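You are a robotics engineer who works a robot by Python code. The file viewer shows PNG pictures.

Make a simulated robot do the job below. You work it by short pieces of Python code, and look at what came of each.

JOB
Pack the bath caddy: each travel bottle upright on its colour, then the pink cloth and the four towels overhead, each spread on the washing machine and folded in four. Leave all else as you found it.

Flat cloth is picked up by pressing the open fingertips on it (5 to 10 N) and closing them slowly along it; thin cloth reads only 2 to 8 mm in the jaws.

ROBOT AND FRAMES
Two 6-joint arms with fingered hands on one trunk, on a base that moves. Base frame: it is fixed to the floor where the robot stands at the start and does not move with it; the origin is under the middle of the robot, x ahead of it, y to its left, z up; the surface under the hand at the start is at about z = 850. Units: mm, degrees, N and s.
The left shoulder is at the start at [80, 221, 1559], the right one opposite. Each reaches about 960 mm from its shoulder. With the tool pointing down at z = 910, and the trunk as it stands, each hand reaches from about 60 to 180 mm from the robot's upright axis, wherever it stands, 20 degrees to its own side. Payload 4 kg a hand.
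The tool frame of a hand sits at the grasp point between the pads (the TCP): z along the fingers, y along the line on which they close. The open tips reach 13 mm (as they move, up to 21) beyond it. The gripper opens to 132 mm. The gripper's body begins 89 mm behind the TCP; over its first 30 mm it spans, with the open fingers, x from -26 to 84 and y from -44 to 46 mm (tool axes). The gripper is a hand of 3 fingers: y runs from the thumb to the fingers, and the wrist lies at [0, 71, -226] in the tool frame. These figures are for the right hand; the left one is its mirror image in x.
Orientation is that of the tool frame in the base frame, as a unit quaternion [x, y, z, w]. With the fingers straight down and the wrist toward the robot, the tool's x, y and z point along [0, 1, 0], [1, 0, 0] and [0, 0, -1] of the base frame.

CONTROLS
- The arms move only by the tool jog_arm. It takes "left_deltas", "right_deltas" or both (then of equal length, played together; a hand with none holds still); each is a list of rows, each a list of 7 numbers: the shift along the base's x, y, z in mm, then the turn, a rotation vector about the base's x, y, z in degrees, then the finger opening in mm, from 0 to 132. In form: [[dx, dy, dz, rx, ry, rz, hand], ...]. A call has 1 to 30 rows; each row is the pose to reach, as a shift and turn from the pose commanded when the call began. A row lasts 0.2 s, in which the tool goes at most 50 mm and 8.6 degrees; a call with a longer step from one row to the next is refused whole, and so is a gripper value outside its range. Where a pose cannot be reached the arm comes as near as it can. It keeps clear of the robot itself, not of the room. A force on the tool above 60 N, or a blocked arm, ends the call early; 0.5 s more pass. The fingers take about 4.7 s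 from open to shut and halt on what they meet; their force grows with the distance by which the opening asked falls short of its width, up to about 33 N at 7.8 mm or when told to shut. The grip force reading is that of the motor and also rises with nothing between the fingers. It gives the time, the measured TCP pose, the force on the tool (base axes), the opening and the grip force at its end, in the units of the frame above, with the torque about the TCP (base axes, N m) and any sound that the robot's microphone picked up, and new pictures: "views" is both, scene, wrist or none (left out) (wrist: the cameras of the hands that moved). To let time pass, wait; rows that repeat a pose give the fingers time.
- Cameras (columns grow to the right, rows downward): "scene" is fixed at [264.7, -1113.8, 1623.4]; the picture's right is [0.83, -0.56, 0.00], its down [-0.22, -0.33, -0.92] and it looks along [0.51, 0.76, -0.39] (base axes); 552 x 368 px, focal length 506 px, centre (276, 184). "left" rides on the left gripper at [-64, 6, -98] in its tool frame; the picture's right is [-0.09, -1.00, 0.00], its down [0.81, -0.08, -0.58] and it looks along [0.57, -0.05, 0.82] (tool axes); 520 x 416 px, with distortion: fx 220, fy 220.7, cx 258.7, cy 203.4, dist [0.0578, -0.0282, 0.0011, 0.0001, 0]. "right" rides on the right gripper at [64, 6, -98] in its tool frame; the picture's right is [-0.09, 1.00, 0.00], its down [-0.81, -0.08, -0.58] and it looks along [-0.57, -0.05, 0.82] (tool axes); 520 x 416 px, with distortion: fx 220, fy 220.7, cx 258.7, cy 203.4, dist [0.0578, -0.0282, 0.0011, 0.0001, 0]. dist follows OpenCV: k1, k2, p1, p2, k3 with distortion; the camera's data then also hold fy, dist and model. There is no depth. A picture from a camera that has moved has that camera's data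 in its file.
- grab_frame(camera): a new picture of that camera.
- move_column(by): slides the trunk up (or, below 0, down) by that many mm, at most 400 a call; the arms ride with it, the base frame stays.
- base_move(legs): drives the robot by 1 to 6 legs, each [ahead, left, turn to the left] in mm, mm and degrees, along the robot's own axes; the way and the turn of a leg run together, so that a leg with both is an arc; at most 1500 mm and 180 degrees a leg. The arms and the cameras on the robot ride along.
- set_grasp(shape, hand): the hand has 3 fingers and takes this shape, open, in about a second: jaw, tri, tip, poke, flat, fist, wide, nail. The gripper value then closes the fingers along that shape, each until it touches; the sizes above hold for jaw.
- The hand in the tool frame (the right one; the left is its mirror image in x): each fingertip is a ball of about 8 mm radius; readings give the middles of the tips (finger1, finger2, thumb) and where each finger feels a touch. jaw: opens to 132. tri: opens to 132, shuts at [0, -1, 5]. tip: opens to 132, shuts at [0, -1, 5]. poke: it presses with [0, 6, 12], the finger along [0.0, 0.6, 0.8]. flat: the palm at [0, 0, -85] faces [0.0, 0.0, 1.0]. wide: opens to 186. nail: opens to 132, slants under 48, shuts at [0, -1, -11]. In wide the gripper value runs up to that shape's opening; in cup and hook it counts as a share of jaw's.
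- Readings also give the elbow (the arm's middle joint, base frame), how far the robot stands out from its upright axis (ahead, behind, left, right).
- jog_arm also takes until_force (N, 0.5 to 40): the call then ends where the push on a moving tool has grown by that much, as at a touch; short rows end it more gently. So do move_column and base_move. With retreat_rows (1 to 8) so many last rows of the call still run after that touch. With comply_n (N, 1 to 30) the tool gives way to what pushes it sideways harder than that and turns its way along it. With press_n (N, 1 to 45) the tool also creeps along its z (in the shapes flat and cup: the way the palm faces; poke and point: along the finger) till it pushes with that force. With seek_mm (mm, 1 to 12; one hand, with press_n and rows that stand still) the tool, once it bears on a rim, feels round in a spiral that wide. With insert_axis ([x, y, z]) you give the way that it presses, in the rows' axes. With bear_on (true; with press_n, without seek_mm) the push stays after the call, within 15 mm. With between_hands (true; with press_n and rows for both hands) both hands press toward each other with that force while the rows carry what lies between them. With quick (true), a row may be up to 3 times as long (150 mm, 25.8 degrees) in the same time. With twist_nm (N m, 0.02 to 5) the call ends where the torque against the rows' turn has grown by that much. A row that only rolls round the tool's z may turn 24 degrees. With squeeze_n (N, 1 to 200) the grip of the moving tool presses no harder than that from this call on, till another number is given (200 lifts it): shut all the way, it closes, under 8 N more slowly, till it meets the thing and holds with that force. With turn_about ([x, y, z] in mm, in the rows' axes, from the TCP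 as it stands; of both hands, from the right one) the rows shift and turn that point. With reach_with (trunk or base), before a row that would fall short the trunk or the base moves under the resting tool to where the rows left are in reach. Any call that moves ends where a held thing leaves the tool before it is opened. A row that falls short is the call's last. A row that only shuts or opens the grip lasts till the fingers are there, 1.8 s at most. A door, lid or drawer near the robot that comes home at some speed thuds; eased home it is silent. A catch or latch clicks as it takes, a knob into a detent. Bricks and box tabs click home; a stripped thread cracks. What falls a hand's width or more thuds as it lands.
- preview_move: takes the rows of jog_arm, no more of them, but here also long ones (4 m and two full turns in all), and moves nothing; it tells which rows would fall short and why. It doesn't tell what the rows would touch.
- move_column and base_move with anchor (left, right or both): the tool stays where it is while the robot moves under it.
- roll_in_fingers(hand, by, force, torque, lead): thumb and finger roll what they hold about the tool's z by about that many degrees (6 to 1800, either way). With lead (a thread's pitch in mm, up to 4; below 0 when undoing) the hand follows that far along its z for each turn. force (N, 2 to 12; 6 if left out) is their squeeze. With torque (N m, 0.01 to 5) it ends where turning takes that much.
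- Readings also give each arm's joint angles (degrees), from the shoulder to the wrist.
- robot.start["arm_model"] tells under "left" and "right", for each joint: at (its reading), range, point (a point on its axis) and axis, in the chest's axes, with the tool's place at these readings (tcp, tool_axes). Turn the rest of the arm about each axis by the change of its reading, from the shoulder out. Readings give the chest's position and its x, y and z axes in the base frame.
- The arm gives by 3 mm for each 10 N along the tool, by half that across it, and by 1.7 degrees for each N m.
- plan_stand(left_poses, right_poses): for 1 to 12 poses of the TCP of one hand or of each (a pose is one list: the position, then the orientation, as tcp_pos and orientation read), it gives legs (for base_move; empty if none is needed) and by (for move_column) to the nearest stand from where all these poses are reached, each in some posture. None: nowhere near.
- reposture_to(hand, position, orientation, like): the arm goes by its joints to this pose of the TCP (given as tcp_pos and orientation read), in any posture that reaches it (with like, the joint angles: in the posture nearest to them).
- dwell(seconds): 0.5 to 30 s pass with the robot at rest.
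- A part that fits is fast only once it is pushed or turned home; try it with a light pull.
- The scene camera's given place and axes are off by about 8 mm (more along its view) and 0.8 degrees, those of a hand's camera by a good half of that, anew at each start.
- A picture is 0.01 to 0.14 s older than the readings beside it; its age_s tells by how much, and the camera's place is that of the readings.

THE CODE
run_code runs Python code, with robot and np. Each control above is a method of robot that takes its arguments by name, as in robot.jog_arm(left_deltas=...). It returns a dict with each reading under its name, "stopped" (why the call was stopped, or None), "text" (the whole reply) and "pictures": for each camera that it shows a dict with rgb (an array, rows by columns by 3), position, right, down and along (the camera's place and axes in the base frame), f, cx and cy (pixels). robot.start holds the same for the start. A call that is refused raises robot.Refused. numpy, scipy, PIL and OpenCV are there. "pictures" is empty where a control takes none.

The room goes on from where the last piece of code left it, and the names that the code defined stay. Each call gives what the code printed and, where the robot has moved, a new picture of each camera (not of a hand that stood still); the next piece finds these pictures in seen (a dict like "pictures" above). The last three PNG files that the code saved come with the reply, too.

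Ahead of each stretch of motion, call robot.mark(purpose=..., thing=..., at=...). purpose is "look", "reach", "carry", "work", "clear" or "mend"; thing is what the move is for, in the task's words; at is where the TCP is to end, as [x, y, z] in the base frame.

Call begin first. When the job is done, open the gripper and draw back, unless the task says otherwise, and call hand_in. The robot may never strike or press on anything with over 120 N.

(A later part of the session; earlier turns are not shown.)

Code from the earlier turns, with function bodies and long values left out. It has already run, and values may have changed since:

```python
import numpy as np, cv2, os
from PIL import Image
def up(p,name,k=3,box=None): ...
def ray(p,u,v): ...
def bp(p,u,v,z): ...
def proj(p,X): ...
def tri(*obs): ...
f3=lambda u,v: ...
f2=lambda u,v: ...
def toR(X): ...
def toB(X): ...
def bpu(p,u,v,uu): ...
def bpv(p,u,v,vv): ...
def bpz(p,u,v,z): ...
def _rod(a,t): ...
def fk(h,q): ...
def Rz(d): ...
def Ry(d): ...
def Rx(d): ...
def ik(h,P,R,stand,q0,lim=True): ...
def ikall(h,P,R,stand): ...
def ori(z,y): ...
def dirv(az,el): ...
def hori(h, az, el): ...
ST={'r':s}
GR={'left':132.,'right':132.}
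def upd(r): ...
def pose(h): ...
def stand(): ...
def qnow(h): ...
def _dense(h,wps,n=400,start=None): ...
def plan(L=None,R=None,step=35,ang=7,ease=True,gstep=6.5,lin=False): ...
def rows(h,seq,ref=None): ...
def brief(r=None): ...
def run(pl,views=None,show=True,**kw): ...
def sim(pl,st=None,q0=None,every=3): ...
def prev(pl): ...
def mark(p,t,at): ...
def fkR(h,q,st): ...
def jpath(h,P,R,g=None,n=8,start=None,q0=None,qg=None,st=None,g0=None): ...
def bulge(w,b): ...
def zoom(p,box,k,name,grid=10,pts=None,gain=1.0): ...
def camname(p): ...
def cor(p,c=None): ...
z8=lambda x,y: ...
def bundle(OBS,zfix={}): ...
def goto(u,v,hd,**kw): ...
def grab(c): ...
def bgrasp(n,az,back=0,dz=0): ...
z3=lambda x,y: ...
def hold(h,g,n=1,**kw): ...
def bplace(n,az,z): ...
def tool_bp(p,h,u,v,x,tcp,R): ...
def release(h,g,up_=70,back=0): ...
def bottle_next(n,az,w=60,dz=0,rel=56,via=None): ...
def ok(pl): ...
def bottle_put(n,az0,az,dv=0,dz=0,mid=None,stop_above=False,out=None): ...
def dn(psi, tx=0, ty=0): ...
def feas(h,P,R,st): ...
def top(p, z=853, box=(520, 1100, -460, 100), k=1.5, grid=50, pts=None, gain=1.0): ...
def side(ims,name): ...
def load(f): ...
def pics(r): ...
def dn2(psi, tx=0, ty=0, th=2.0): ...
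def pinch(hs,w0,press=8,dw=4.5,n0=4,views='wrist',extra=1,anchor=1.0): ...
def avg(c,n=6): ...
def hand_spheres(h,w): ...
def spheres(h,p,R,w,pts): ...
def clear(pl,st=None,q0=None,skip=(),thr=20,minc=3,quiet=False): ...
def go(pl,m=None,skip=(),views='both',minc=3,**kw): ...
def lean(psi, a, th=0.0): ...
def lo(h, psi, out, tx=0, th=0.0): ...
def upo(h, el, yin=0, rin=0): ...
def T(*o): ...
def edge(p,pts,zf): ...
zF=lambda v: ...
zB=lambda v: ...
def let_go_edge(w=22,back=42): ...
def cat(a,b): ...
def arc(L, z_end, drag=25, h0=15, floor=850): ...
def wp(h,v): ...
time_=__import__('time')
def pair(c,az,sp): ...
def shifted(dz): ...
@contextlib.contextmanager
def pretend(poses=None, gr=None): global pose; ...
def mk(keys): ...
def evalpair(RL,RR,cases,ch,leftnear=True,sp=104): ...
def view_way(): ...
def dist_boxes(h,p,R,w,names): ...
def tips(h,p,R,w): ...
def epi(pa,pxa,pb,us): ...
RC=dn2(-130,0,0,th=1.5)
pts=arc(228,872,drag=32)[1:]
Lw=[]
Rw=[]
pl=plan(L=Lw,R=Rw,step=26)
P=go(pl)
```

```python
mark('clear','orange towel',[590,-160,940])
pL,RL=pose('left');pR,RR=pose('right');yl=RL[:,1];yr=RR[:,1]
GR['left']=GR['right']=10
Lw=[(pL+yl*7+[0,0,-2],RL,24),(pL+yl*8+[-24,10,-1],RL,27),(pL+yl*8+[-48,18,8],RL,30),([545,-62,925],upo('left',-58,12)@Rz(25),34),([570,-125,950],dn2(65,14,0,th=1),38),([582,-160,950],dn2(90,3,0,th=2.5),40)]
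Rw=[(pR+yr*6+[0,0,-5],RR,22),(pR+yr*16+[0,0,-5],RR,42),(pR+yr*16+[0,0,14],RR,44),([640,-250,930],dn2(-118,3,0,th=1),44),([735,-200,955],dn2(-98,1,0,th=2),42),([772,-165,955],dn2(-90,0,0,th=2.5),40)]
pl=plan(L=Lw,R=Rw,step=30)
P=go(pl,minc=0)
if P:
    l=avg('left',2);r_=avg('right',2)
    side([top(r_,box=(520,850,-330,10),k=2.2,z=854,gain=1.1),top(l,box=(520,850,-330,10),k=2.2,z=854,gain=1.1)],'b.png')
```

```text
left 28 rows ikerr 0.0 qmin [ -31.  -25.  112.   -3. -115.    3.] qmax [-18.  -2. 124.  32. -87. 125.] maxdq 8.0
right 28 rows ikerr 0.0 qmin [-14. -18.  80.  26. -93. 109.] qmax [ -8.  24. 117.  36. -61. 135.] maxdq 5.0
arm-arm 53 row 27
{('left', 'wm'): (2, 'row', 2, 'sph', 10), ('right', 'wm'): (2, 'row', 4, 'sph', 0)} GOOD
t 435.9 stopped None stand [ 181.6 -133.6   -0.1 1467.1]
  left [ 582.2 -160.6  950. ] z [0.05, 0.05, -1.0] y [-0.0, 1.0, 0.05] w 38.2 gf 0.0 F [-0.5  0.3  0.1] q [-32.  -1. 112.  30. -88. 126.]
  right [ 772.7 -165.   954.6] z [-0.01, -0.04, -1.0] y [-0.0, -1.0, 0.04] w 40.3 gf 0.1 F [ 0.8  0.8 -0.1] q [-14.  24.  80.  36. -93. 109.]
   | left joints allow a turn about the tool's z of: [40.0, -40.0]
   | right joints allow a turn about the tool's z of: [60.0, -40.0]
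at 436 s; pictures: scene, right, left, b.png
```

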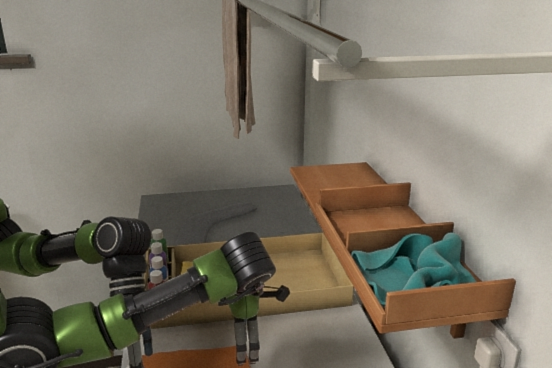

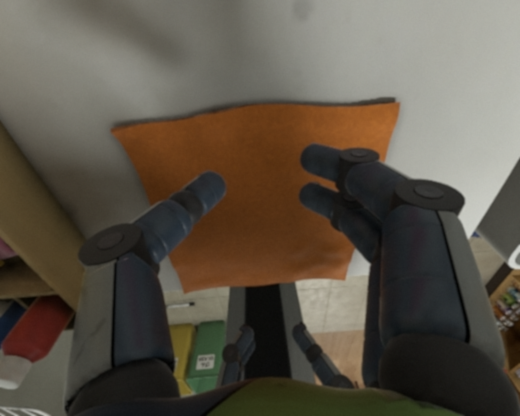

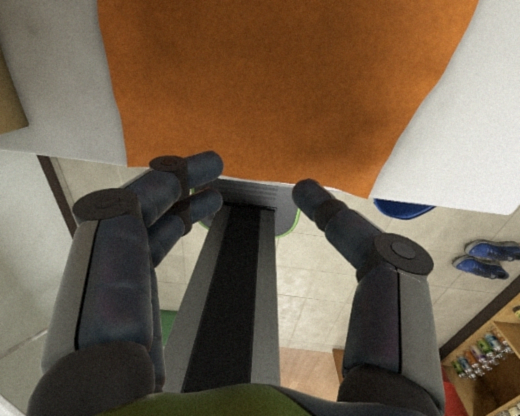

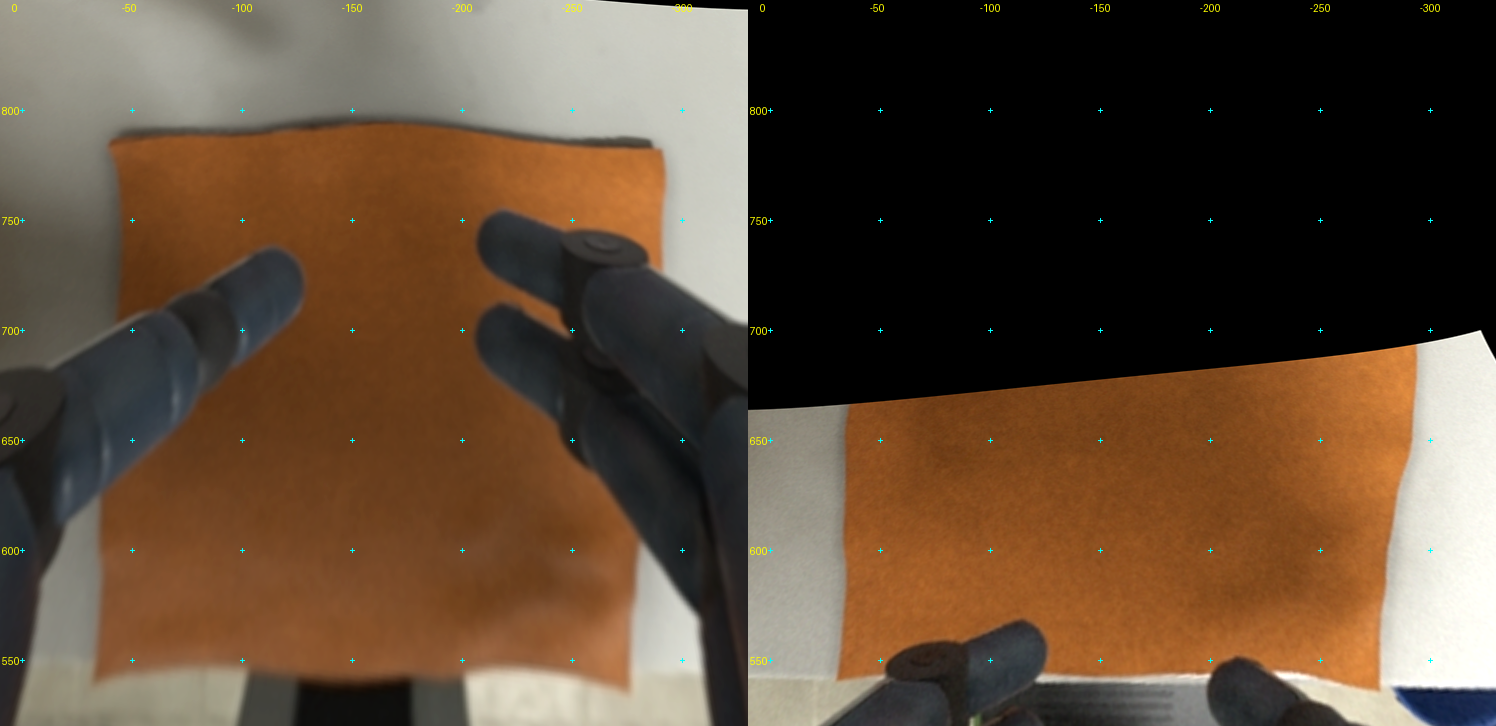

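```python
RL=dn2(88,2,0,th=2.5);RR=dn2(-92,0,0,th=2.5)
pl=plan(L=[([576,-146,905],RL,37),([575,-145,871],RL,36)],R=[([761,-154,905],RR,37),([760,-153,871],RR,36)],step=24)
P=go(pl,('reach','orange towel',[667,-149,864]))
if P: r=pinch(['left','right'],36,press=8,anchor=0,n0=4)
```

```text
left 5 rows ikerr 0.0 qmin [-31.  -5. 102.  30. -87. 116.] qmax [-29.  -2. 112.  33. -79. 124.] maxdq 3.0
right 5 rows ikerr 0.0 qmin [-16.  21.  69.  36. -91. 105.] qmax [-15.  23.  79.  36. -80. 109.] maxdq 4.0
arm-arm 57 row 0
{('left', 'wm'): (8, 'row', 4, 'sph', 10), ('right', 'wm'): (8, 'row', 4, 'sph', 10)} GOOD
t 437.4 stopped None stand [ 181.6 -133.6   -0.1 1467.1]
  left [ 574.9 -144.7  870.6] z [0.04, 0.04, -1.0] y [0.03, 1.0, 0.04] w 35.7 gf 0.1 F [-0.2  0.1 -0.3] q [-30.  -4. 102.  32. -79. 116.]
  right [ 760.1 -153.1  870.7] z [0.0, -0.04, -1.0] y [-0.03, -1.0, 0.04] w 37.2 gf 0.1 F [ 0.7  0.6 -0.2] q [-16.  22.  69.  36. -80. 104.]
   | left joints allow a turn about the tool's z of: [60.0, -40.0]
   | right joints allow a turn about the tool's z of: [60.0, -170.0]
t 442.2 stopped None stand [ 181.6 -133.5   -0.1 1467.2]
  left [ 575.6 -144.4  863.1] z [0.04, 0.04, -1.0] y [0.03, 1.0, 0.04] w 14.1 gf 32.6 F [-0.8  1.1  8.6] q [-29.  -4. 101.  33. -78. 115.]
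  right [ 760.  -153.1  864.4] z [0.0, -0.05, -1.0] y [-0.03, -1.0, 0.05] w 11.8 gf 33.0 F [-0.7  0.1  7.6] q [-16.  22.  68.  36. -79. 103.]
   | left joints allow a turn about the tool's z of: [60.0, -40.0]
   | right joints allow a turn about the tool's z of: [60.0, -140.0]
left tips [[-11.9, 8.9, 1.7], [11.7, 9.6, 2.8], [-0.4, -7.6, -0.1]]
right tips [[11.3, 8.4, 2.5], [-12.5, 7.7, 2.3], [0.3, -6.0, -0.3]]
at 442 s; pictures: scene, right, left
```

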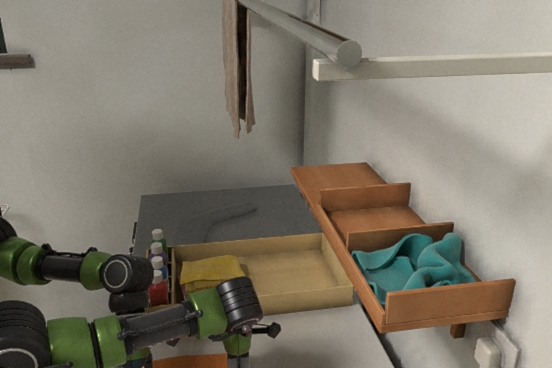

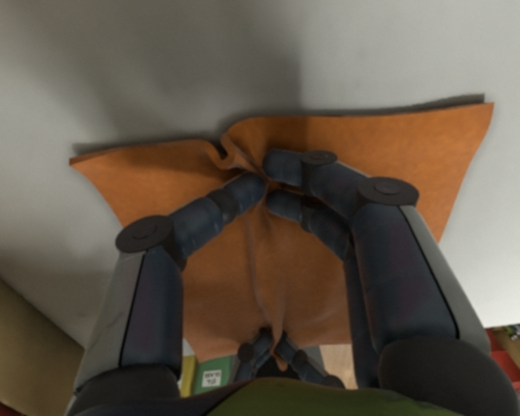

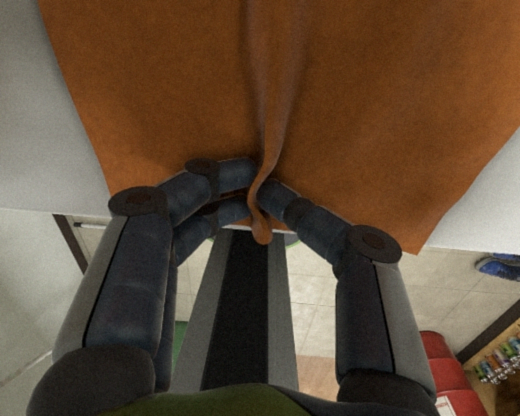

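```python
pl=plan(L=[([578,-144,905],RL,0)],R=[([760,-152,905],RR,0)],step=14)
P=go(pl,('work','orange towel',[700,-270,872]))
if P: side([Image.fromarray(P['left']['rgb']).resize((780,624)),Image.fromarray(P['right']['rgb']).resize((780,624))],'b.png');print(ST['r']['right_fingertips'])
```

```text
left 4 rows ikerr 0.0 qmin [-29.  -5. 102.  32. -84. 115.] qmax [-29.  -4. 107.  33. -79. 118.] maxdq 2.0
right 4 rows ikerr 0.0 qmin [-16.  21.  69.  36. -84. 105.] qmax [-16.  21.  75.  36. -80. 108.] maxdq 2.0
arm-arm 63 row 3
{('left', 'wm'): (8, 'row', 0, 'sph', 5), ('right', 'wm'): (9, 'row', 0, 'sph', 0)} GOOD
t 443.5 stopped stopped in row 4 (right hand): the held thing left the tool; the commanded pose is now the measured one stand [ 181.7 -133.5   -0.1 1467. ]
  left [ 577.9 -144.2  901.5] z [0.03, 0.04, -1.0] y [0.03, 1.0, 0.04] w 12.5 gf 33.2 F [-0.4 -0.2 -1.1] q [-29.  -3. 106.  32. -84. 118.]
  right [ 760.2 -152.8  901.1] z [-0.01, -0.04, -1.0] y [-0.04, -1.0, 0.04] w 0.0 gf 12.1 F [ 0.7  0.4 -0.6] q [-16.  22.  74.  36. -85. 108.]
   | left joints allow a turn about the tool's z of: [50.0, -40.0]
   | right joints allow a turn about the tool's z of: [60.0, -60.0]
   | stopped in row 4 (right hand): the held thing left the tool; the commanded pose is now the measured one
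[[12.1, 6.3, 5.0], [-11.4, 6.2, 5.2], [-0.1, -5.0, 3.7]]
at 443 s; pictures: scene, right, left, b.png
```

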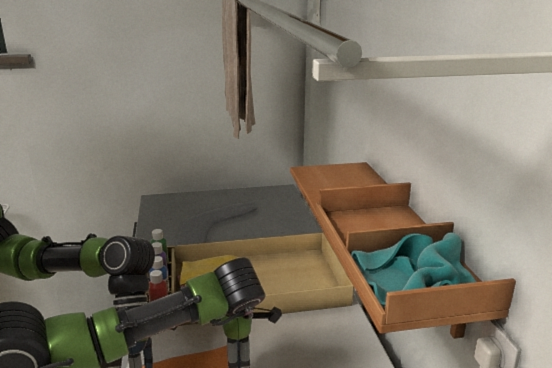

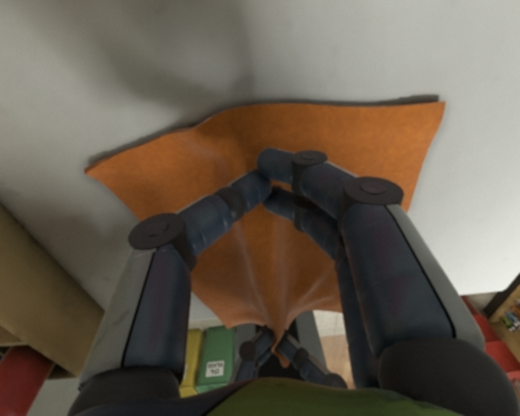

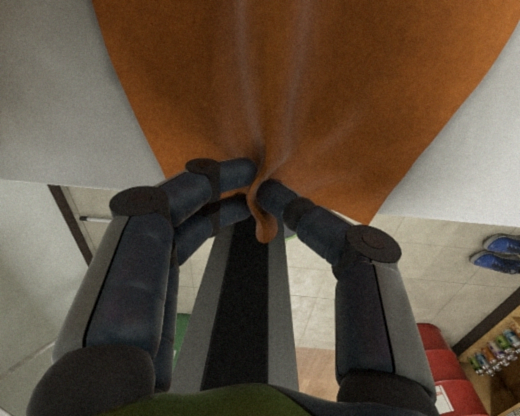

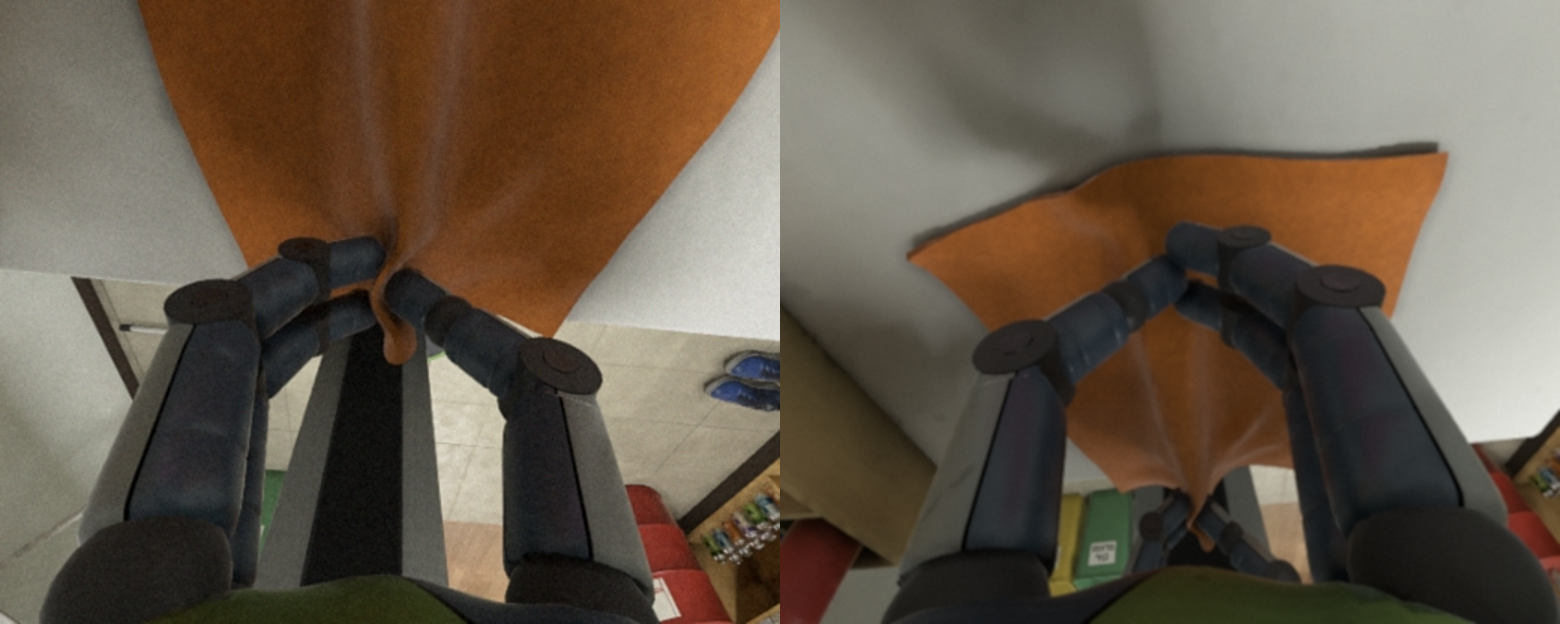

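```python
r_=avg('right',3)
side([top(r_,box=(520,850,-330,10),k=2.4,z=854,gain=1.2)],'b.png')
print(bpz(cor(r_),85,171,855),bpz(cor(r_),445,101,855))
```

```text
[764.9 -31.5 855. ] [ 776.9 -274.3  855. ]
at 443 s; pictures: b.png
```

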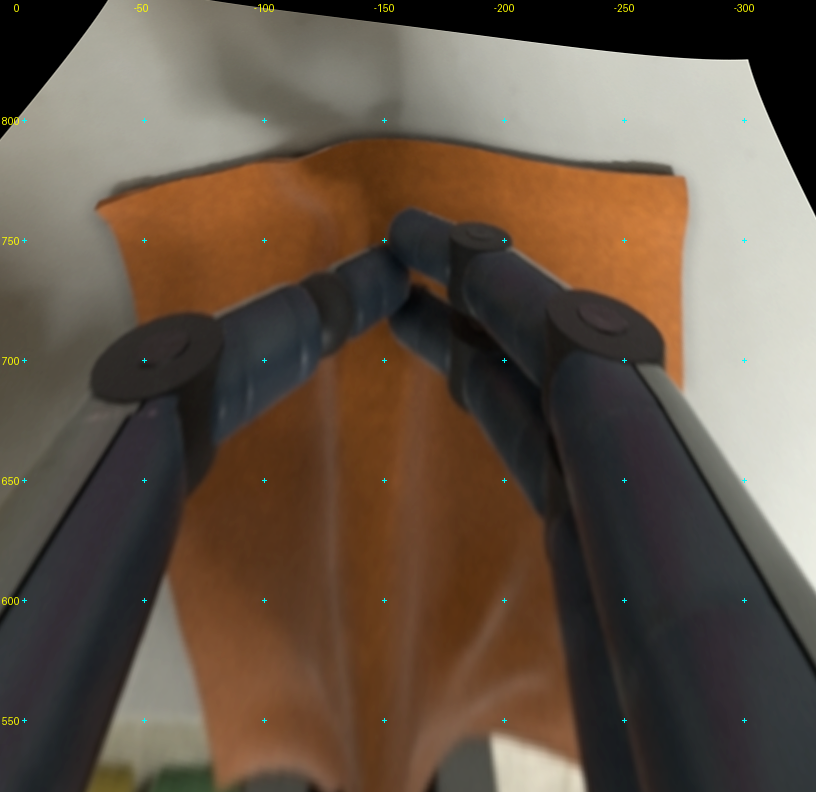

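```python
GR['right']=4
pl=plan(R=[([758,-146,895],RR,40),([757,-143,872],RR,46)],step=20)
P=go(pl,('mend','orange towel',[757,-143,864]))
if P: r=pinch(['right'],46,press=8,anchor=0,n0=3)
```

```text
right 8 rows ikerr 0.0 qmin [-17.  21.  69.  36. -84. 106.] qmax [-16.  21.  74.  36. -79. 108.] maxdq 3.0
arm-arm 51 row 7
{('right', 'wm'): (9, 'row', 7, 'sph', 10)} GOOD
t 446.2 stopped None stand [ 181.6 -133.6   -0.1 1467. ]
  left [ 577.5 -144.   901.8] z [0.03, 0.04, -1.0] y [0.04, 1.0, 0.04] w 12.5 gf 32.8 F [-0.6 -0.1 -0.8] q [-29.  -3. 106.  32. -84. 118.]
  right [ 757.1 -143.1  872.7] z [-0.0, -0.05, -1.0] y [-0.04, -1.0, 0.05] w 44.8 gf 0.0 F [ 0.3  1.1 -0.6] q [-17.  22.  70.  36. -80. 106.]
   | right joints allow a turn about the tool's z of: [50.0, -150.0]
t 451.7 stopped None stand [ 181.7 -133.5   -0.1 1467.2]
  left [ 577.3 -143.9  902. ] z [0.03, 0.04, -1.0] y [0.03, 1.0, 0.04] w 12.5 gf 33.0 F [ 0.7 -0.  -1. ] q [-29.  -3. 106.  32. -84. 118.]
  right [ 757.4 -142.8  863.9] z [0.0, -0.04, -1.0] y [-0.04, -1.0, 0.04] w 14.4 gf 33.0 F [-0.4  0.8  7.6] q [-17.  22.  68.  36. -78. 105.]
   | right joints allow a turn about the tool's z of: [50.0, -100.0]
right tips [[11.7, 11.4, 3.2], [-12.0, 10.2, 1.8], [-0.4, -8.8, 0.8]]
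at 452 s; pictures: scene, right
```

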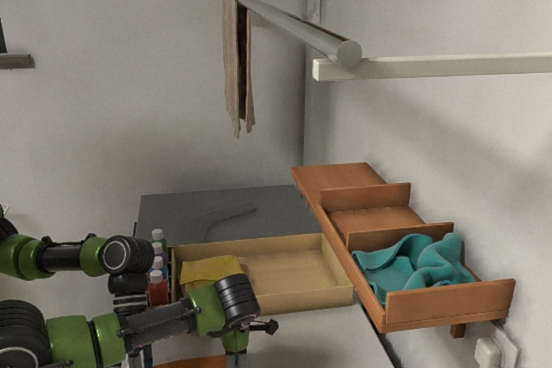

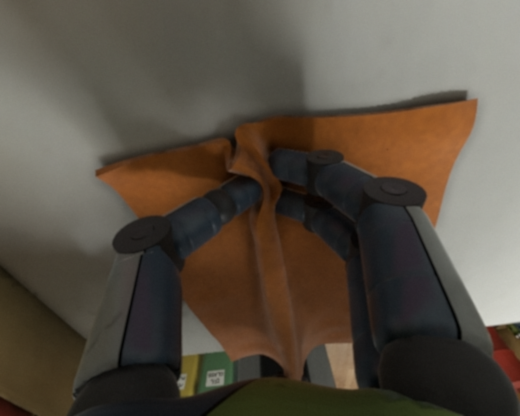

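```python
RL=dn2(90,4,0,th=1);RR=dn2(-90,1,0,th=1)
pl=plan(L=[([578,-143,912],RL,0),([592,-135,965],RL,0),([615,-120,1000],RL,0)],R=[([758,-143,902],RR,0),([772,-135,963],RR,0),([795,-120,1000],RR,0)],step=18)
P=go(pl,('work','orange towel',[705,-270,872]))
if P: side([Image.fromarray(P['left']['rgb']).resize((780,624)),Image.fromarray(P['right']['rgb']).resize((780,624))],'b.png');print(ST['r']['right_fingertips'])
```

```text
left 10 rows ikerr 0.0 qmin [-29.  -6. 107.  32. -97. 118.] qmax [-23.   1. 117.  34. -82. 122.] maxdq 3.0
right 10 rows ikerr 0.0 qmin [-18.  21.  70.  36. -92. 105.] qmax [-17.  29.  80.  37. -79. 114.] maxdq 3.0
arm-arm 53 row 0
{('right', 'wm'): (10, 'row', 0, 'sph', 0)} GOOD
t 454.1 stopped None stand [ 181.6 -133.6   -0.1 1467.1]
  left [ 615.5 -119.6  999.9] z [0.07, 0.02, -1.0] y [0.0, 1.0, 0.02] w 12.5 gf 33.3 F [-0.4 -0.1 -1.3] q [-23.   2. 117.  34. -97. 123.]
  right [ 794.1 -120.4  995.8] z [0.02, -0.02, -1.0] y [0.0, -1.0, 0.02] w 14.2 gf 33.1 F [ 0.7  1.1 -0.9] q [-17.  29.  78.  37. -92. 113.]
   | left joints allow a turn about the tool's z of: [30.0, -50.0]
   | right joints allow a turn about the tool's z of: [60.0, -40.0]
[[11.7, 11.4, 3.2], [-12.0, 10.2, 1.8], [-0.4, -8.8, 0.8]]
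at 454 s; pictures: scene, right, left, b.png
```

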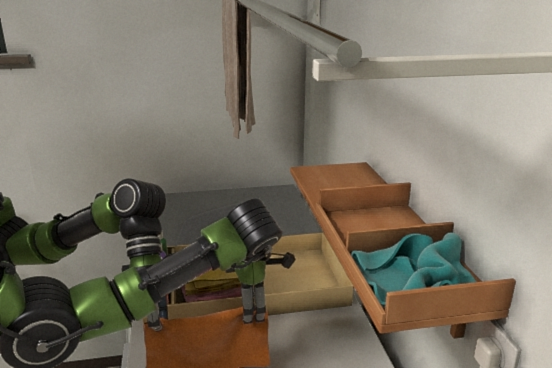

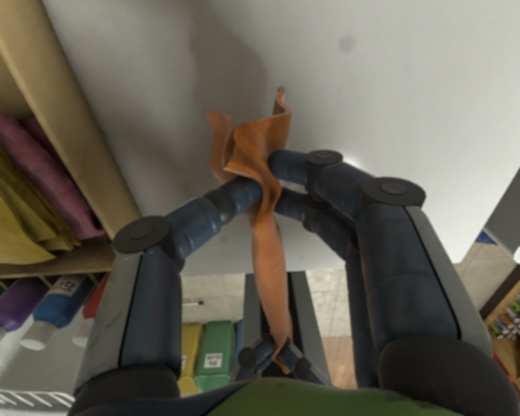

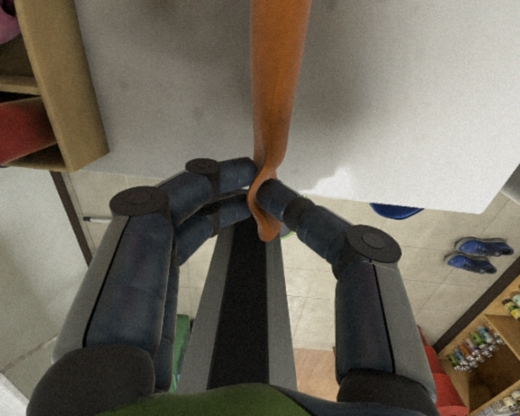

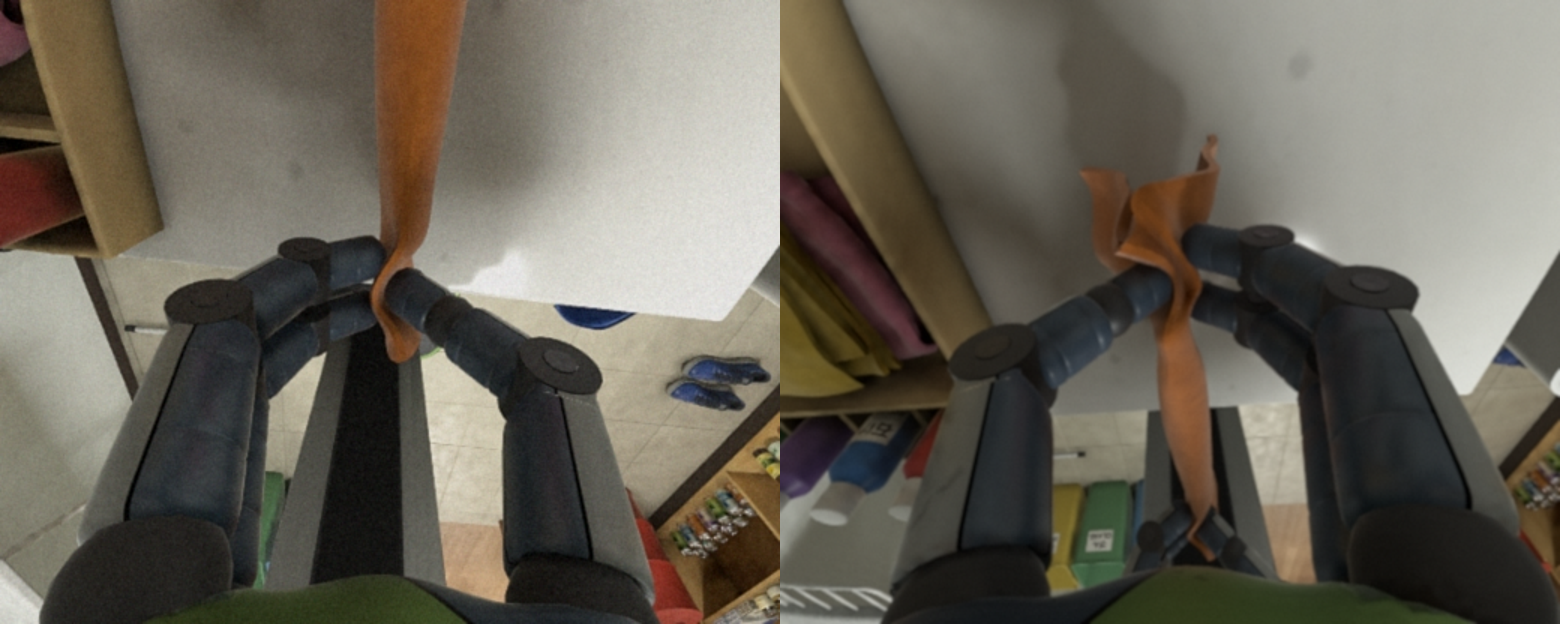

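```python
pts=[(-146,978),(-192,956),(-238,920),(-280,874)]
RL2=dn2(90,4,6,th=0);RR2=dn2(-90,1,8,th=0)
pl=plan(L=[([614,v,z],RL2,0) for v,z in pts],R=[([795,v,z],RR2,0) for v,z in pts],step=20)
P=go(pl)
if P: side([top(P['right'],box=(560,860,-330,-90),k=2.5,z=856),top(P['left'],box=(560,860,-330,-90),k=2.5,z=856)],'b.png')
```

```text
left 12 rows ikerr 0.0 qmin [-44.   2.  83.  23. -96. 123.] qmax [-24.  13. 116.  32. -70. 129.] maxdq 4.0
right 12 rows ikerr 0.0 qmin [-16.  24.  62.  40. -92.  85.] qmax [  3.  28.  78.  48. -90. 112.] maxdq 5.0
arm-arm 42 row 11
{('left', 'wm'): (11, 'row', 11, 'sph', 5), ('right', 'wm'): (10, 'row', 11, 'sph', 0)} GOOD
t 458.5 stopped None stand [ 181.6 -133.6   -0.1 1467.1]
  left [ 613.5 -281.7  873.9] z [0.07, 0.1, -0.99] y [-0.01, 0.99, 0.1] w 12.3 gf 33.1 F [-0.   0.3 -0.1] q [-44.  13.  82.  22. -69. 130.]
  right [ 794.8 -281.3  874.4] z [0.02, 0.14, -0.99] y [0.0, -0.99, -0.14] w 14.1 gf 32.9 F [ 0.7  1.3 -0.6] q [  3.  25.  63.  48. -90.  85.]
   | left joints allow a turn about the tool's z of: [80.0, -30.0]
   | right joints allow a turn about the tool's z of: [70.0, -120.0]
at 458 s; pictures: scene, right, left, b.png
```

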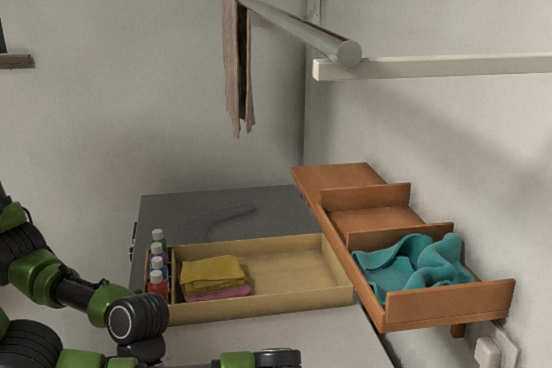

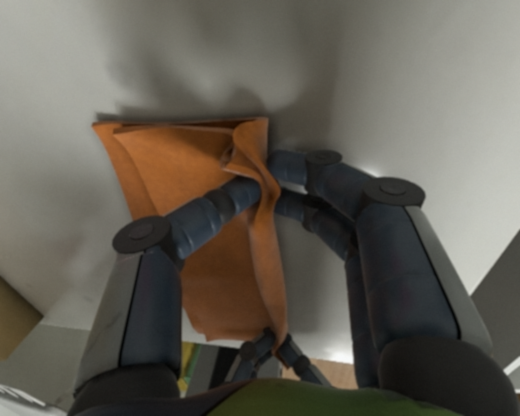

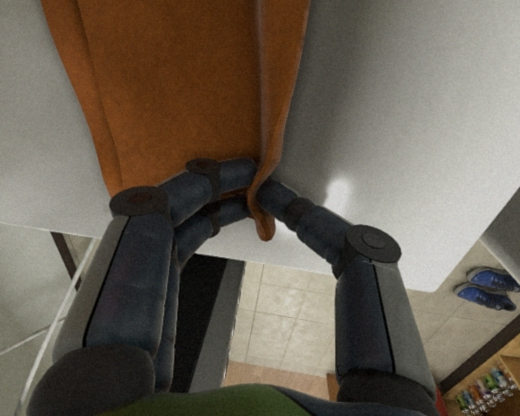

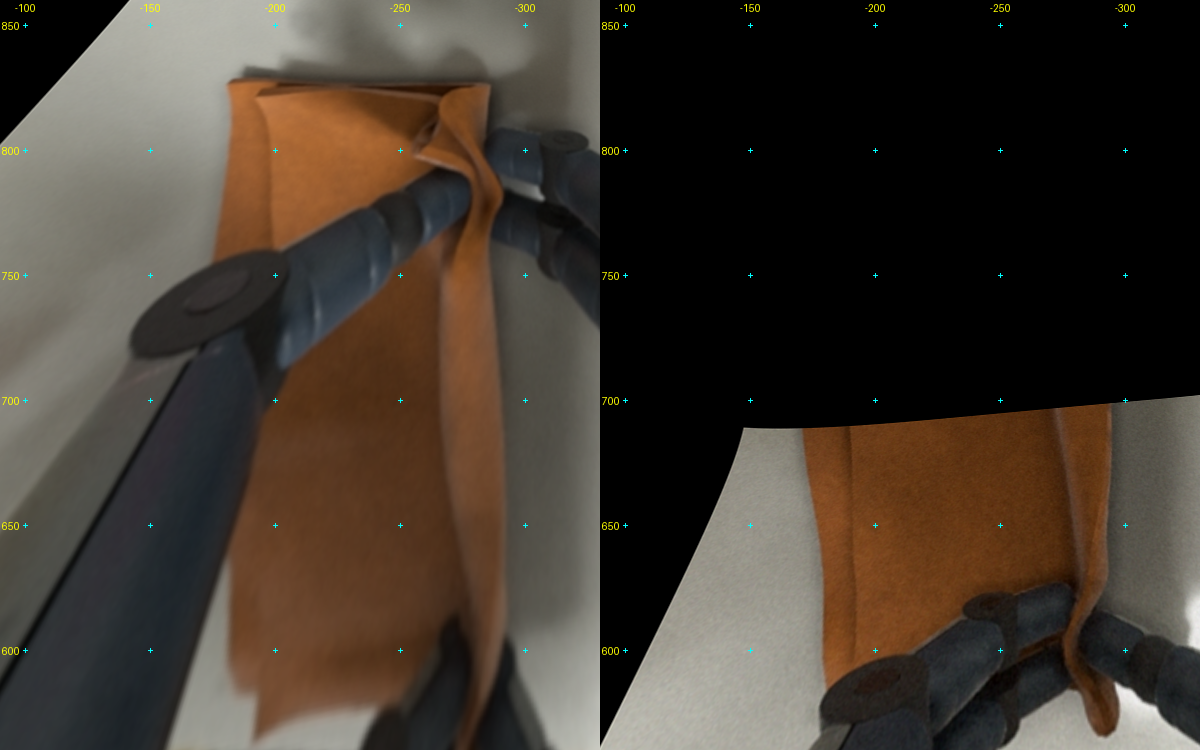

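```python
mark('clear','orange towel',[703,-240,950])
pL,RL=pose('left');pR,RR=pose('right');GR['left']=GR['right']=12
Lw=[(pL+[0,0,-1],RL,24),(pL+[0,0,4],RL,34),(pL+[-4,14,45],RL,38),([595,-170,980],dn2(90,14,0,th=0),42),([600,-70,1040],dn2(90,28,0,th=0),46)]
Rw=[(pR+[0,0,-1],RR,24),(pR+[0,0,4],RR,34),(pR+[0,4,40],RR,40),([760,-262,945],dn2(-115,2,0,th=1),46),([703,-240,950],dn2(-148,2,0,th=2),50)]
pl=plan(L=Lw,R=Rw,step=30)
P=go(pl)
if P:
    r_=avg('right',3);side([top(r_,box=(540,860,-340,-130),k=2.6,z=858,gain=1.15)],'b.png')
for bv in (130,160,190):
    st2=(178,bv,0,stand()[3]);print(bv)
    for p,R in (([703,-240,866],dn2(-180,0,0)),([703,-240,1000],dn2(-165,5,0)),([895,20,998],dn2(-90,10,0)),([895,187,885],dn2(-90,10,0))):
        q,e,_=ik('right',np.array(p,float),R,st2,qnow('right'));print('  ',p,q.round(),round(e,1))
```

```text
left 15 rows ikerr 0.0 qmin [-44. -16.  83.  22. -82. 106.] qmax [-20.  13. 137.  29. -69. 132.] maxdq 8.0
right 15 rows ikerr 0.0 qmin [-12.   2.  62.  12. -93.  85.] qmax [  3.  25. 107.  48. -72. 160.] maxdq 8.0
arm-arm 37 row 5
{('left', 'wm'): (9, 'row', 1, 'sph', 10), ('right', 'wm'): (8, 'row', 1, 'sph', 0)} GOOD
t 462.5 stopped None stand [ 181.6 -133.6   -0.1 1467.1]
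  left [ 600.2  -69.2 1039.9] z [0.47, -0.0, -0.88] y [0.0, 1.0, -0.0] w 44.6 gf 0.0 F [-0.8 -0.4 -2.1] q [-21. -15. 136.  29. -82. 106.]
  right [ 704.1 -239.3  950. ] z [0.01, -0.03, -1.0] y [-0.85, -0.53, 0.01] w 48.1 gf 0.1 F [ 0.4  1.3 -0.7] q [-12.   3. 107.  12. -72. 160.]
   | left joints allow a turn about the tool's z of: [40.0, -50.0]
   | right joints allow a turn about the tool's z of: [10.0, -80.0]
130
   [703, -240, 866] [ 21.   4.  92.  15. -61. 155.] 0.0
   [703, -240, 1000] [ 24.   6. 111.  25. -82. 144.] 0.0
   [895, 20, 998] [ -5.  37.  64.  37. -88.  94.] 0.0
   [895, 187, 885] [-20.  54.  12.  43. -51.  83.] 7.0
160
   [703, -240, 866] [ 25.   6.  89.  17. -61. 151.] 0.0
   [703, -240, 1000] [ 28.   8. 108.  27. -83. 141.] 0.0
   [895, 20, 998] [ -2.  37.  65.  38. -90.  92.] 0.0
   [895, 187, 885] [-17.  53.  15.  42. -55.  83.] 0.0
190
   [703, -240, 866] [ 29.   8.  87.  20. -62. 147.] 0.0
   [703, -240, 1000] [ 32.  10. 106.  29. -84. 138.] 0.0
   [895, 20, 998] [  1.  37.  65.  38. -92.  90.] 0.0
   [895, 187, 885] [-15.  46.  28.  40. -61.  86.] 0.0
at 463 s; pictures: scene, right, left, b.png
```

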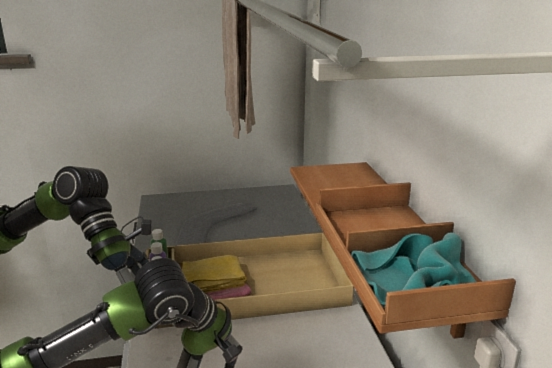

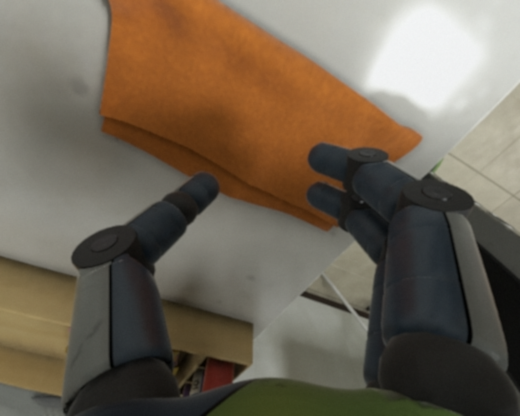

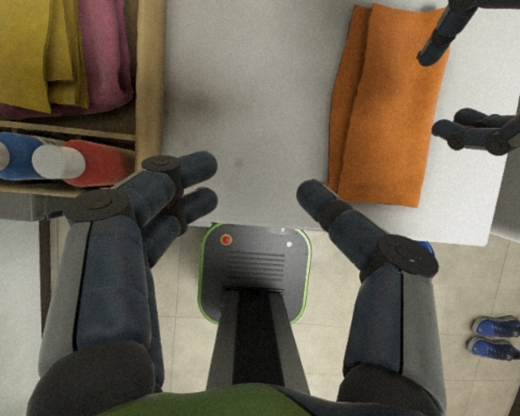

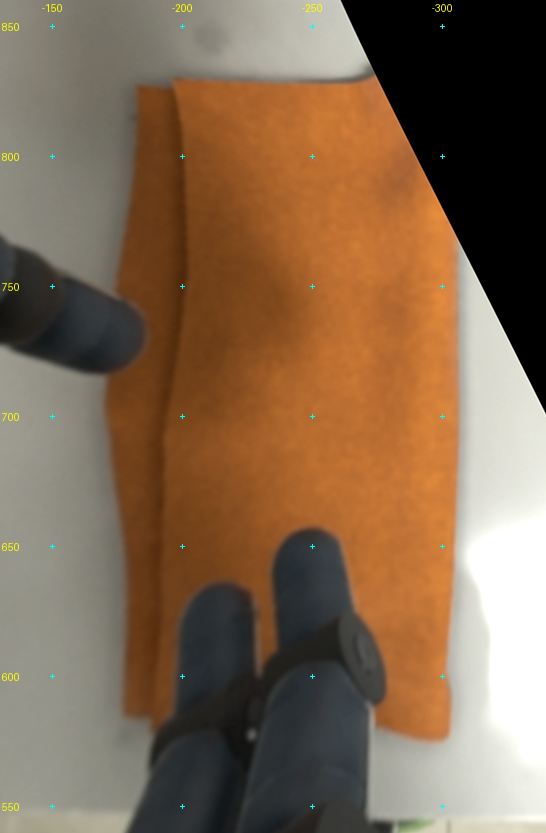

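```python
mark('reach','orange towel',[698,-245,867])
r=goto(176,165,0,anchor='right')
RR=dn2(-180,0,0,th=2.5)
pl=plan(R=[([698,-245,934],RR,52)],step=24)
P=go(pl)
if P:
    r_=avg('right',3);side([top(r_,box=(540,860,-340,-130),k=2.6,z=858,gain=1.15)],'b.png')
```

```text
t 469.0 stopped None stand [ 172.7  163.4   -0.3 1467.1]
  left [ 595.5  224.6 1039.8] z [0.47, -0.0, -0.88] y [0.0, 1.0, -0.0] w 44.6 gf 0.0 F [-0.8  0.4 -2.2] q [-21. -15. 136.  29. -82. 106.]
  right [ 702.9 -245.2  950.3] z [0.01, -0.03, -1.0] y [-0.85, -0.53, 0.01] w 48.3 gf 0.2 F [ 0.7  1.3 -0.4] q [ 30.  11.  97.  34. -86. 122.]
right 6 rows ikerr 0.0 qmin [ 26.   8.  97.  16. -84. 125.] qmax [ 29.  11.  98.  32. -73. 154.] maxdq 7.0
arm-arm 277 row 5
{} GOOD
t 470.8 stopped None stand [ 172.7  163.3   -0.3 1467.1]
  left [ 595.6  224.3 1039.9] z [0.47, -0.0, -0.88] y [0.0, 1.0, -0.0] w 44.6 gf 0.1 F [-0.8  0.4 -2.3] q [-21. -15. 136.  29. -82. 106.]
  right [ 697.8 -245.5  934.5] z [-0.04, 0.0, -1.0] y [-1.0, 0.0, 0.04] w 50.4 gf 0.0 F [ 0.8  0.8 -0.4] q [ 26.   8.  99.  16. -73. 154.]
   | right joints allow a turn about the tool's z of: [10.0, -80.0]
at 471 s; pictures: scene, right, left, b.png
```

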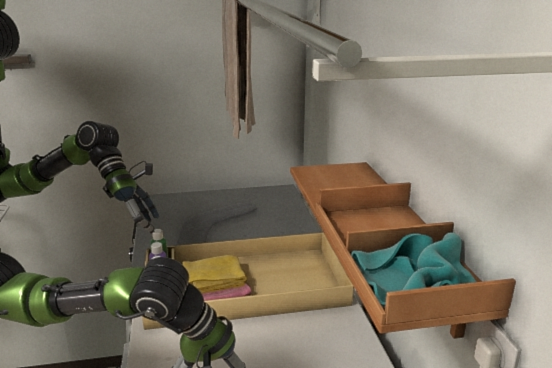

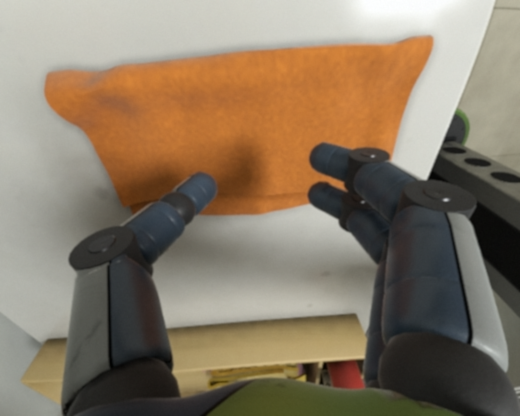

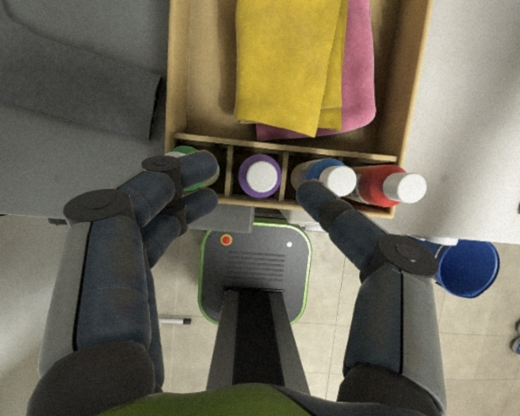

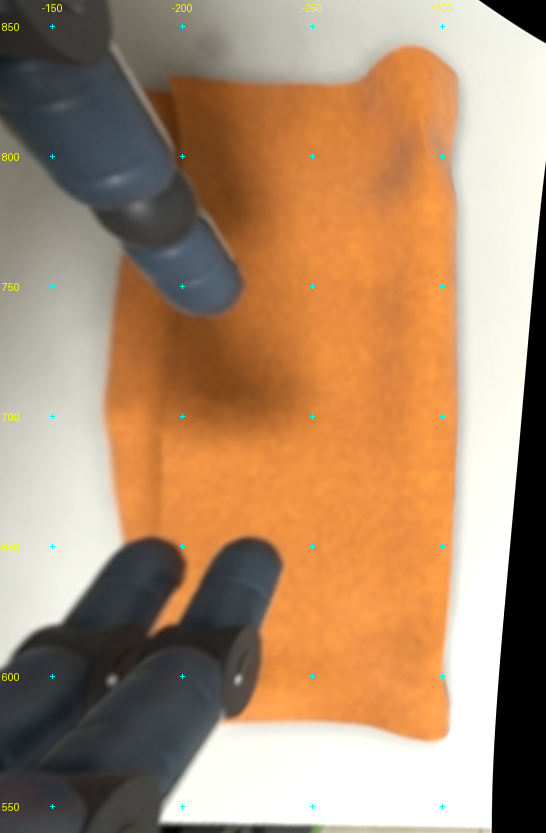

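```python
r=upd(robot.move_column(by=-60,anchor='left'));brief(r)
r=pinch(['right'],52,press=8,anchor=0,n0=4)
```

```text
t 472.3 stopped None stand [ 172.7  163.3   -0.3 1407. ]
  left [ 595.7  224.  1040.1] z [0.47, -0.0, -0.88] y [0.0, 1.0, -0.0] w 44.6 gf 0.1 F [-0.9 -0.1 -1.6] q [-21.  -9. 143.  28. -94. 112.]
  right [ 698.1 -245.2  874.8] z [-0.04, 0.0, -1.0] y [-1.0, 0.0, 0.04] w 50.4 gf 0.2 F [0.7 0.9 0.1] q [ 26.   8.  99.  16. -73. 154.]
t 478.7 stopped None stand [ 172.7  163.3   -0.3 1407.1]
  left [ 595.4  224.4 1039.6] z [0.47, -0.0, -0.88] y [0.0, 1.0, -0.0] w 44.6 gf 0.1 F [-1.  -0.2 -1.9] q [-21.  -9. 143.  29. -94. 112.]
  right [ 698.1 -245.4  866. ] z [-0.04, -0.0, -1.0] y [-1.0, 0.0, 0.04] w 16.5 gf 33.2 F [-1.5  0.9  8.5] q [ 26.   8.  98.  16. -71. 153.]
   | right joints allow a turn about the tool's z of: [10.0, -80.0]
right tips [[11.5, 10.9, 2.0], [-11.3, 10.9, 3.1], [0.4, -9.3, 0.1]]
at 479 s; pictures: scene, right
```

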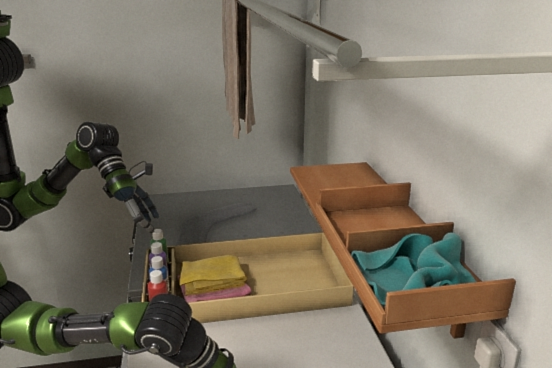

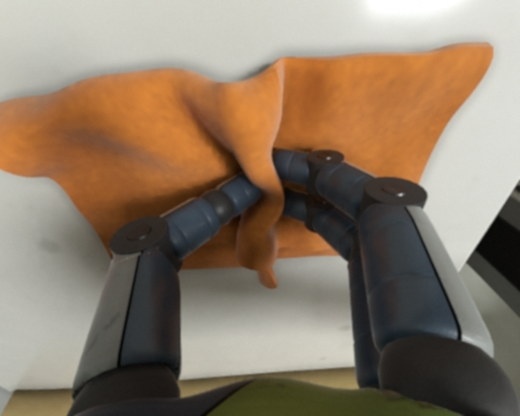

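```python
pl=plan(R=[([698,-245,930],RR,0),([698,-243,975],dn2(-178,0,0,th=1),0),([715,-215,1002],dn2(-165,2,0,th=0),0)],step=18)
P=go(pl,('work','orange towel',[715,-215,1002]))
if P:
    time_.sleep(1);r_=avg('right',2);l=avg('left',2);s=avg('scene',3)
    side([Image.fromarray(r_['rgb']).resize((780,624))],'b.png');zoom(s,(150,290,300,368),7,'a.png',grid=10,gain=1.2)
```

```text
right 10 rows ikerr 0.0 qmin [ 24.   8.  99.  16. -91. 149.] qmax [ 26.  14. 112.  25. -73. 156.] maxdq 4.0
arm-arm 269 row 9
{('right', 'wm'): (13, 'row', 0, 'sph', 0)} GOOD
t 481.4 stopped None stand [ 172.7  163.3   -0.3 1407. ]
  left [ 595.7  224.  1039.7] z [0.47, -0.0, -0.88] y [0.0, 1.0, -0.0] w 44.6 gf 0.1 F [-0.7  0.3 -1.9] q [-21.  -9. 143.  28. -94. 112.]
  right [ 714.7 -214.8  997.9] z [0.03, -0.0, -1.0] y [-0.97, -0.26, -0.03] w 15.8 gf 33.4 F [ 0.5  1.  -1.1] q [ 24.  14. 113.  25. -91. 149.]
   | right joints allow a turn about the tool's z of: [20.0, -50.0]
at 483 s; pictures: scene, right, b.png, a.png
```

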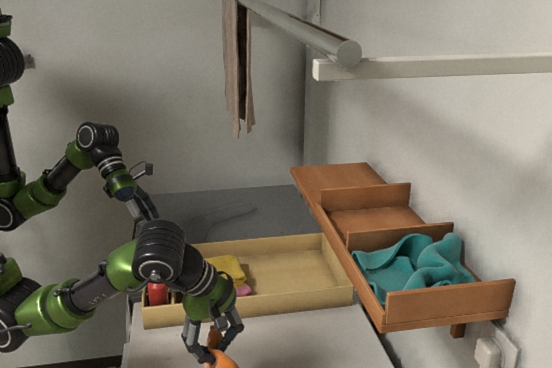

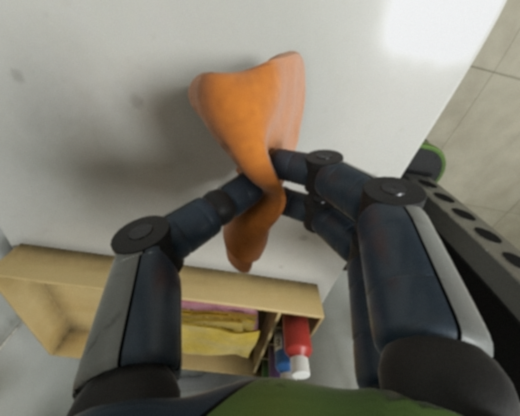

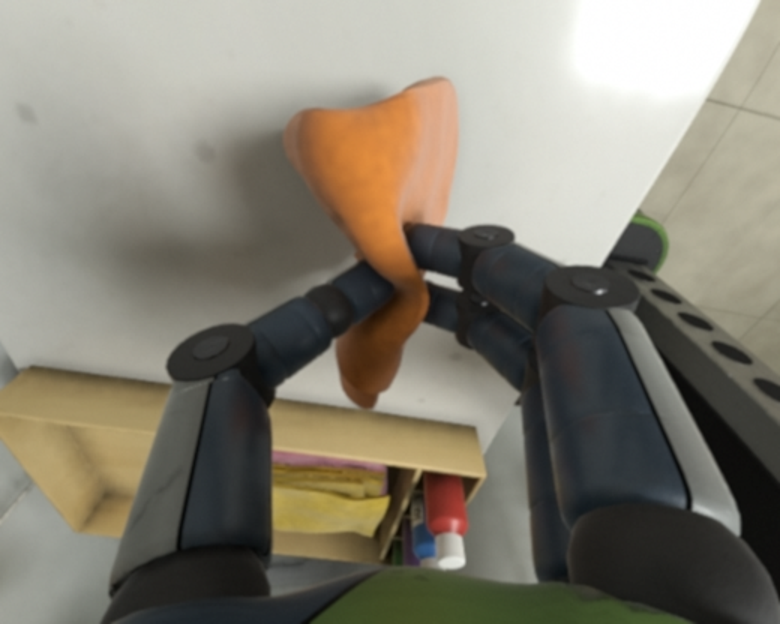

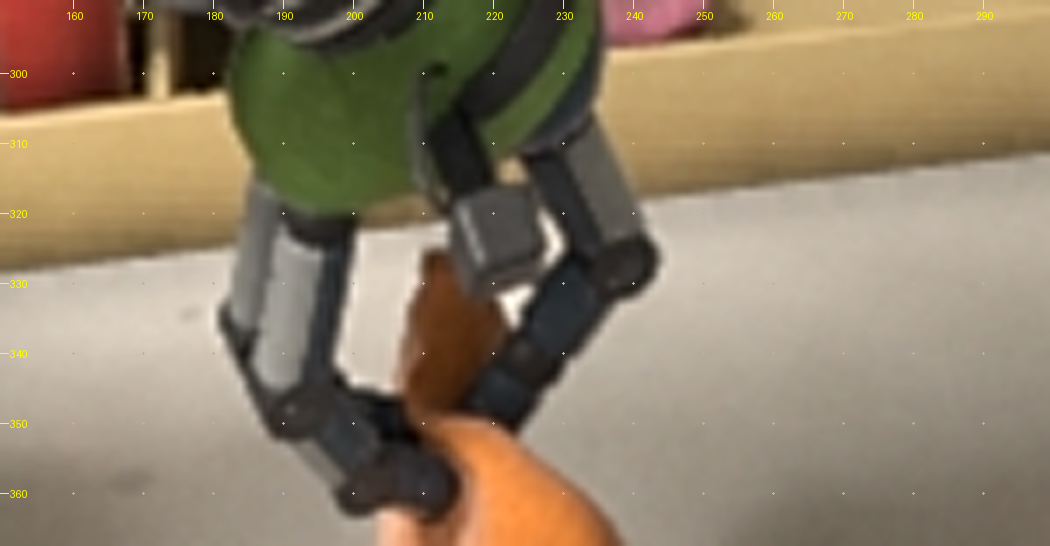

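```python
RR=dn2(-90,9,0,th=0)
pl=plan(R=[([810,-130,1002],dn2(-125,7,0,th=0),0),([885,-45,998],dn2(-96,9,0,th=0),0),([900,5,996],RR,0)],step=24)
P=go(pl,('carry','orange towel',[900,190,885]))
if P:
    time_.sleep(1.5);r_=avg('right',2);s=avg('scene',4)
    side([Image.fromarray(r_['rgb']).resize((780,624))],'b.png');zoom(s,(230,240,360,350),8,'a.png',grid=10,gain=1.2)
```

```text
right 14 rows ikerr 0.0 qmin [  0.  14.  66.  26. -98.  95.] qmax [ 23.  41. 111.  41. -91. 146.] maxdq 5.0
arm-arm 169 row 13
{('right', 'shelf'): (10, 'row', 10, 'sph', 19), ('right', 'lip'): (10, 'row', 10, 'sph', 19)} GOOD
t 486.1 stopped None stand [ 172.7  163.3   -0.3 1407. ]
  left [ 595.7  224.4 1039.6] z [0.47, -0.0, -0.88] y [0.0, 1.0, -0.0] w 44.6 gf 0.1 F [-1.1  0.2 -2. ] q [-21.  -9. 143.  28. -93. 112.]
  right [899.6   5.1 996.2] z [0.15, 0.0, -0.99] y [-0.0, -1.0, -0.01] w 12.9 gf 33.0 F [ 0.4  0.7 -1.3] q [  1.  41.  68.  41. -98.  96.]
   | right joints allow a turn about the tool's z of: [70.0, -30.0]
at 487 s; pictures: scene, right, b.png, a.png
```

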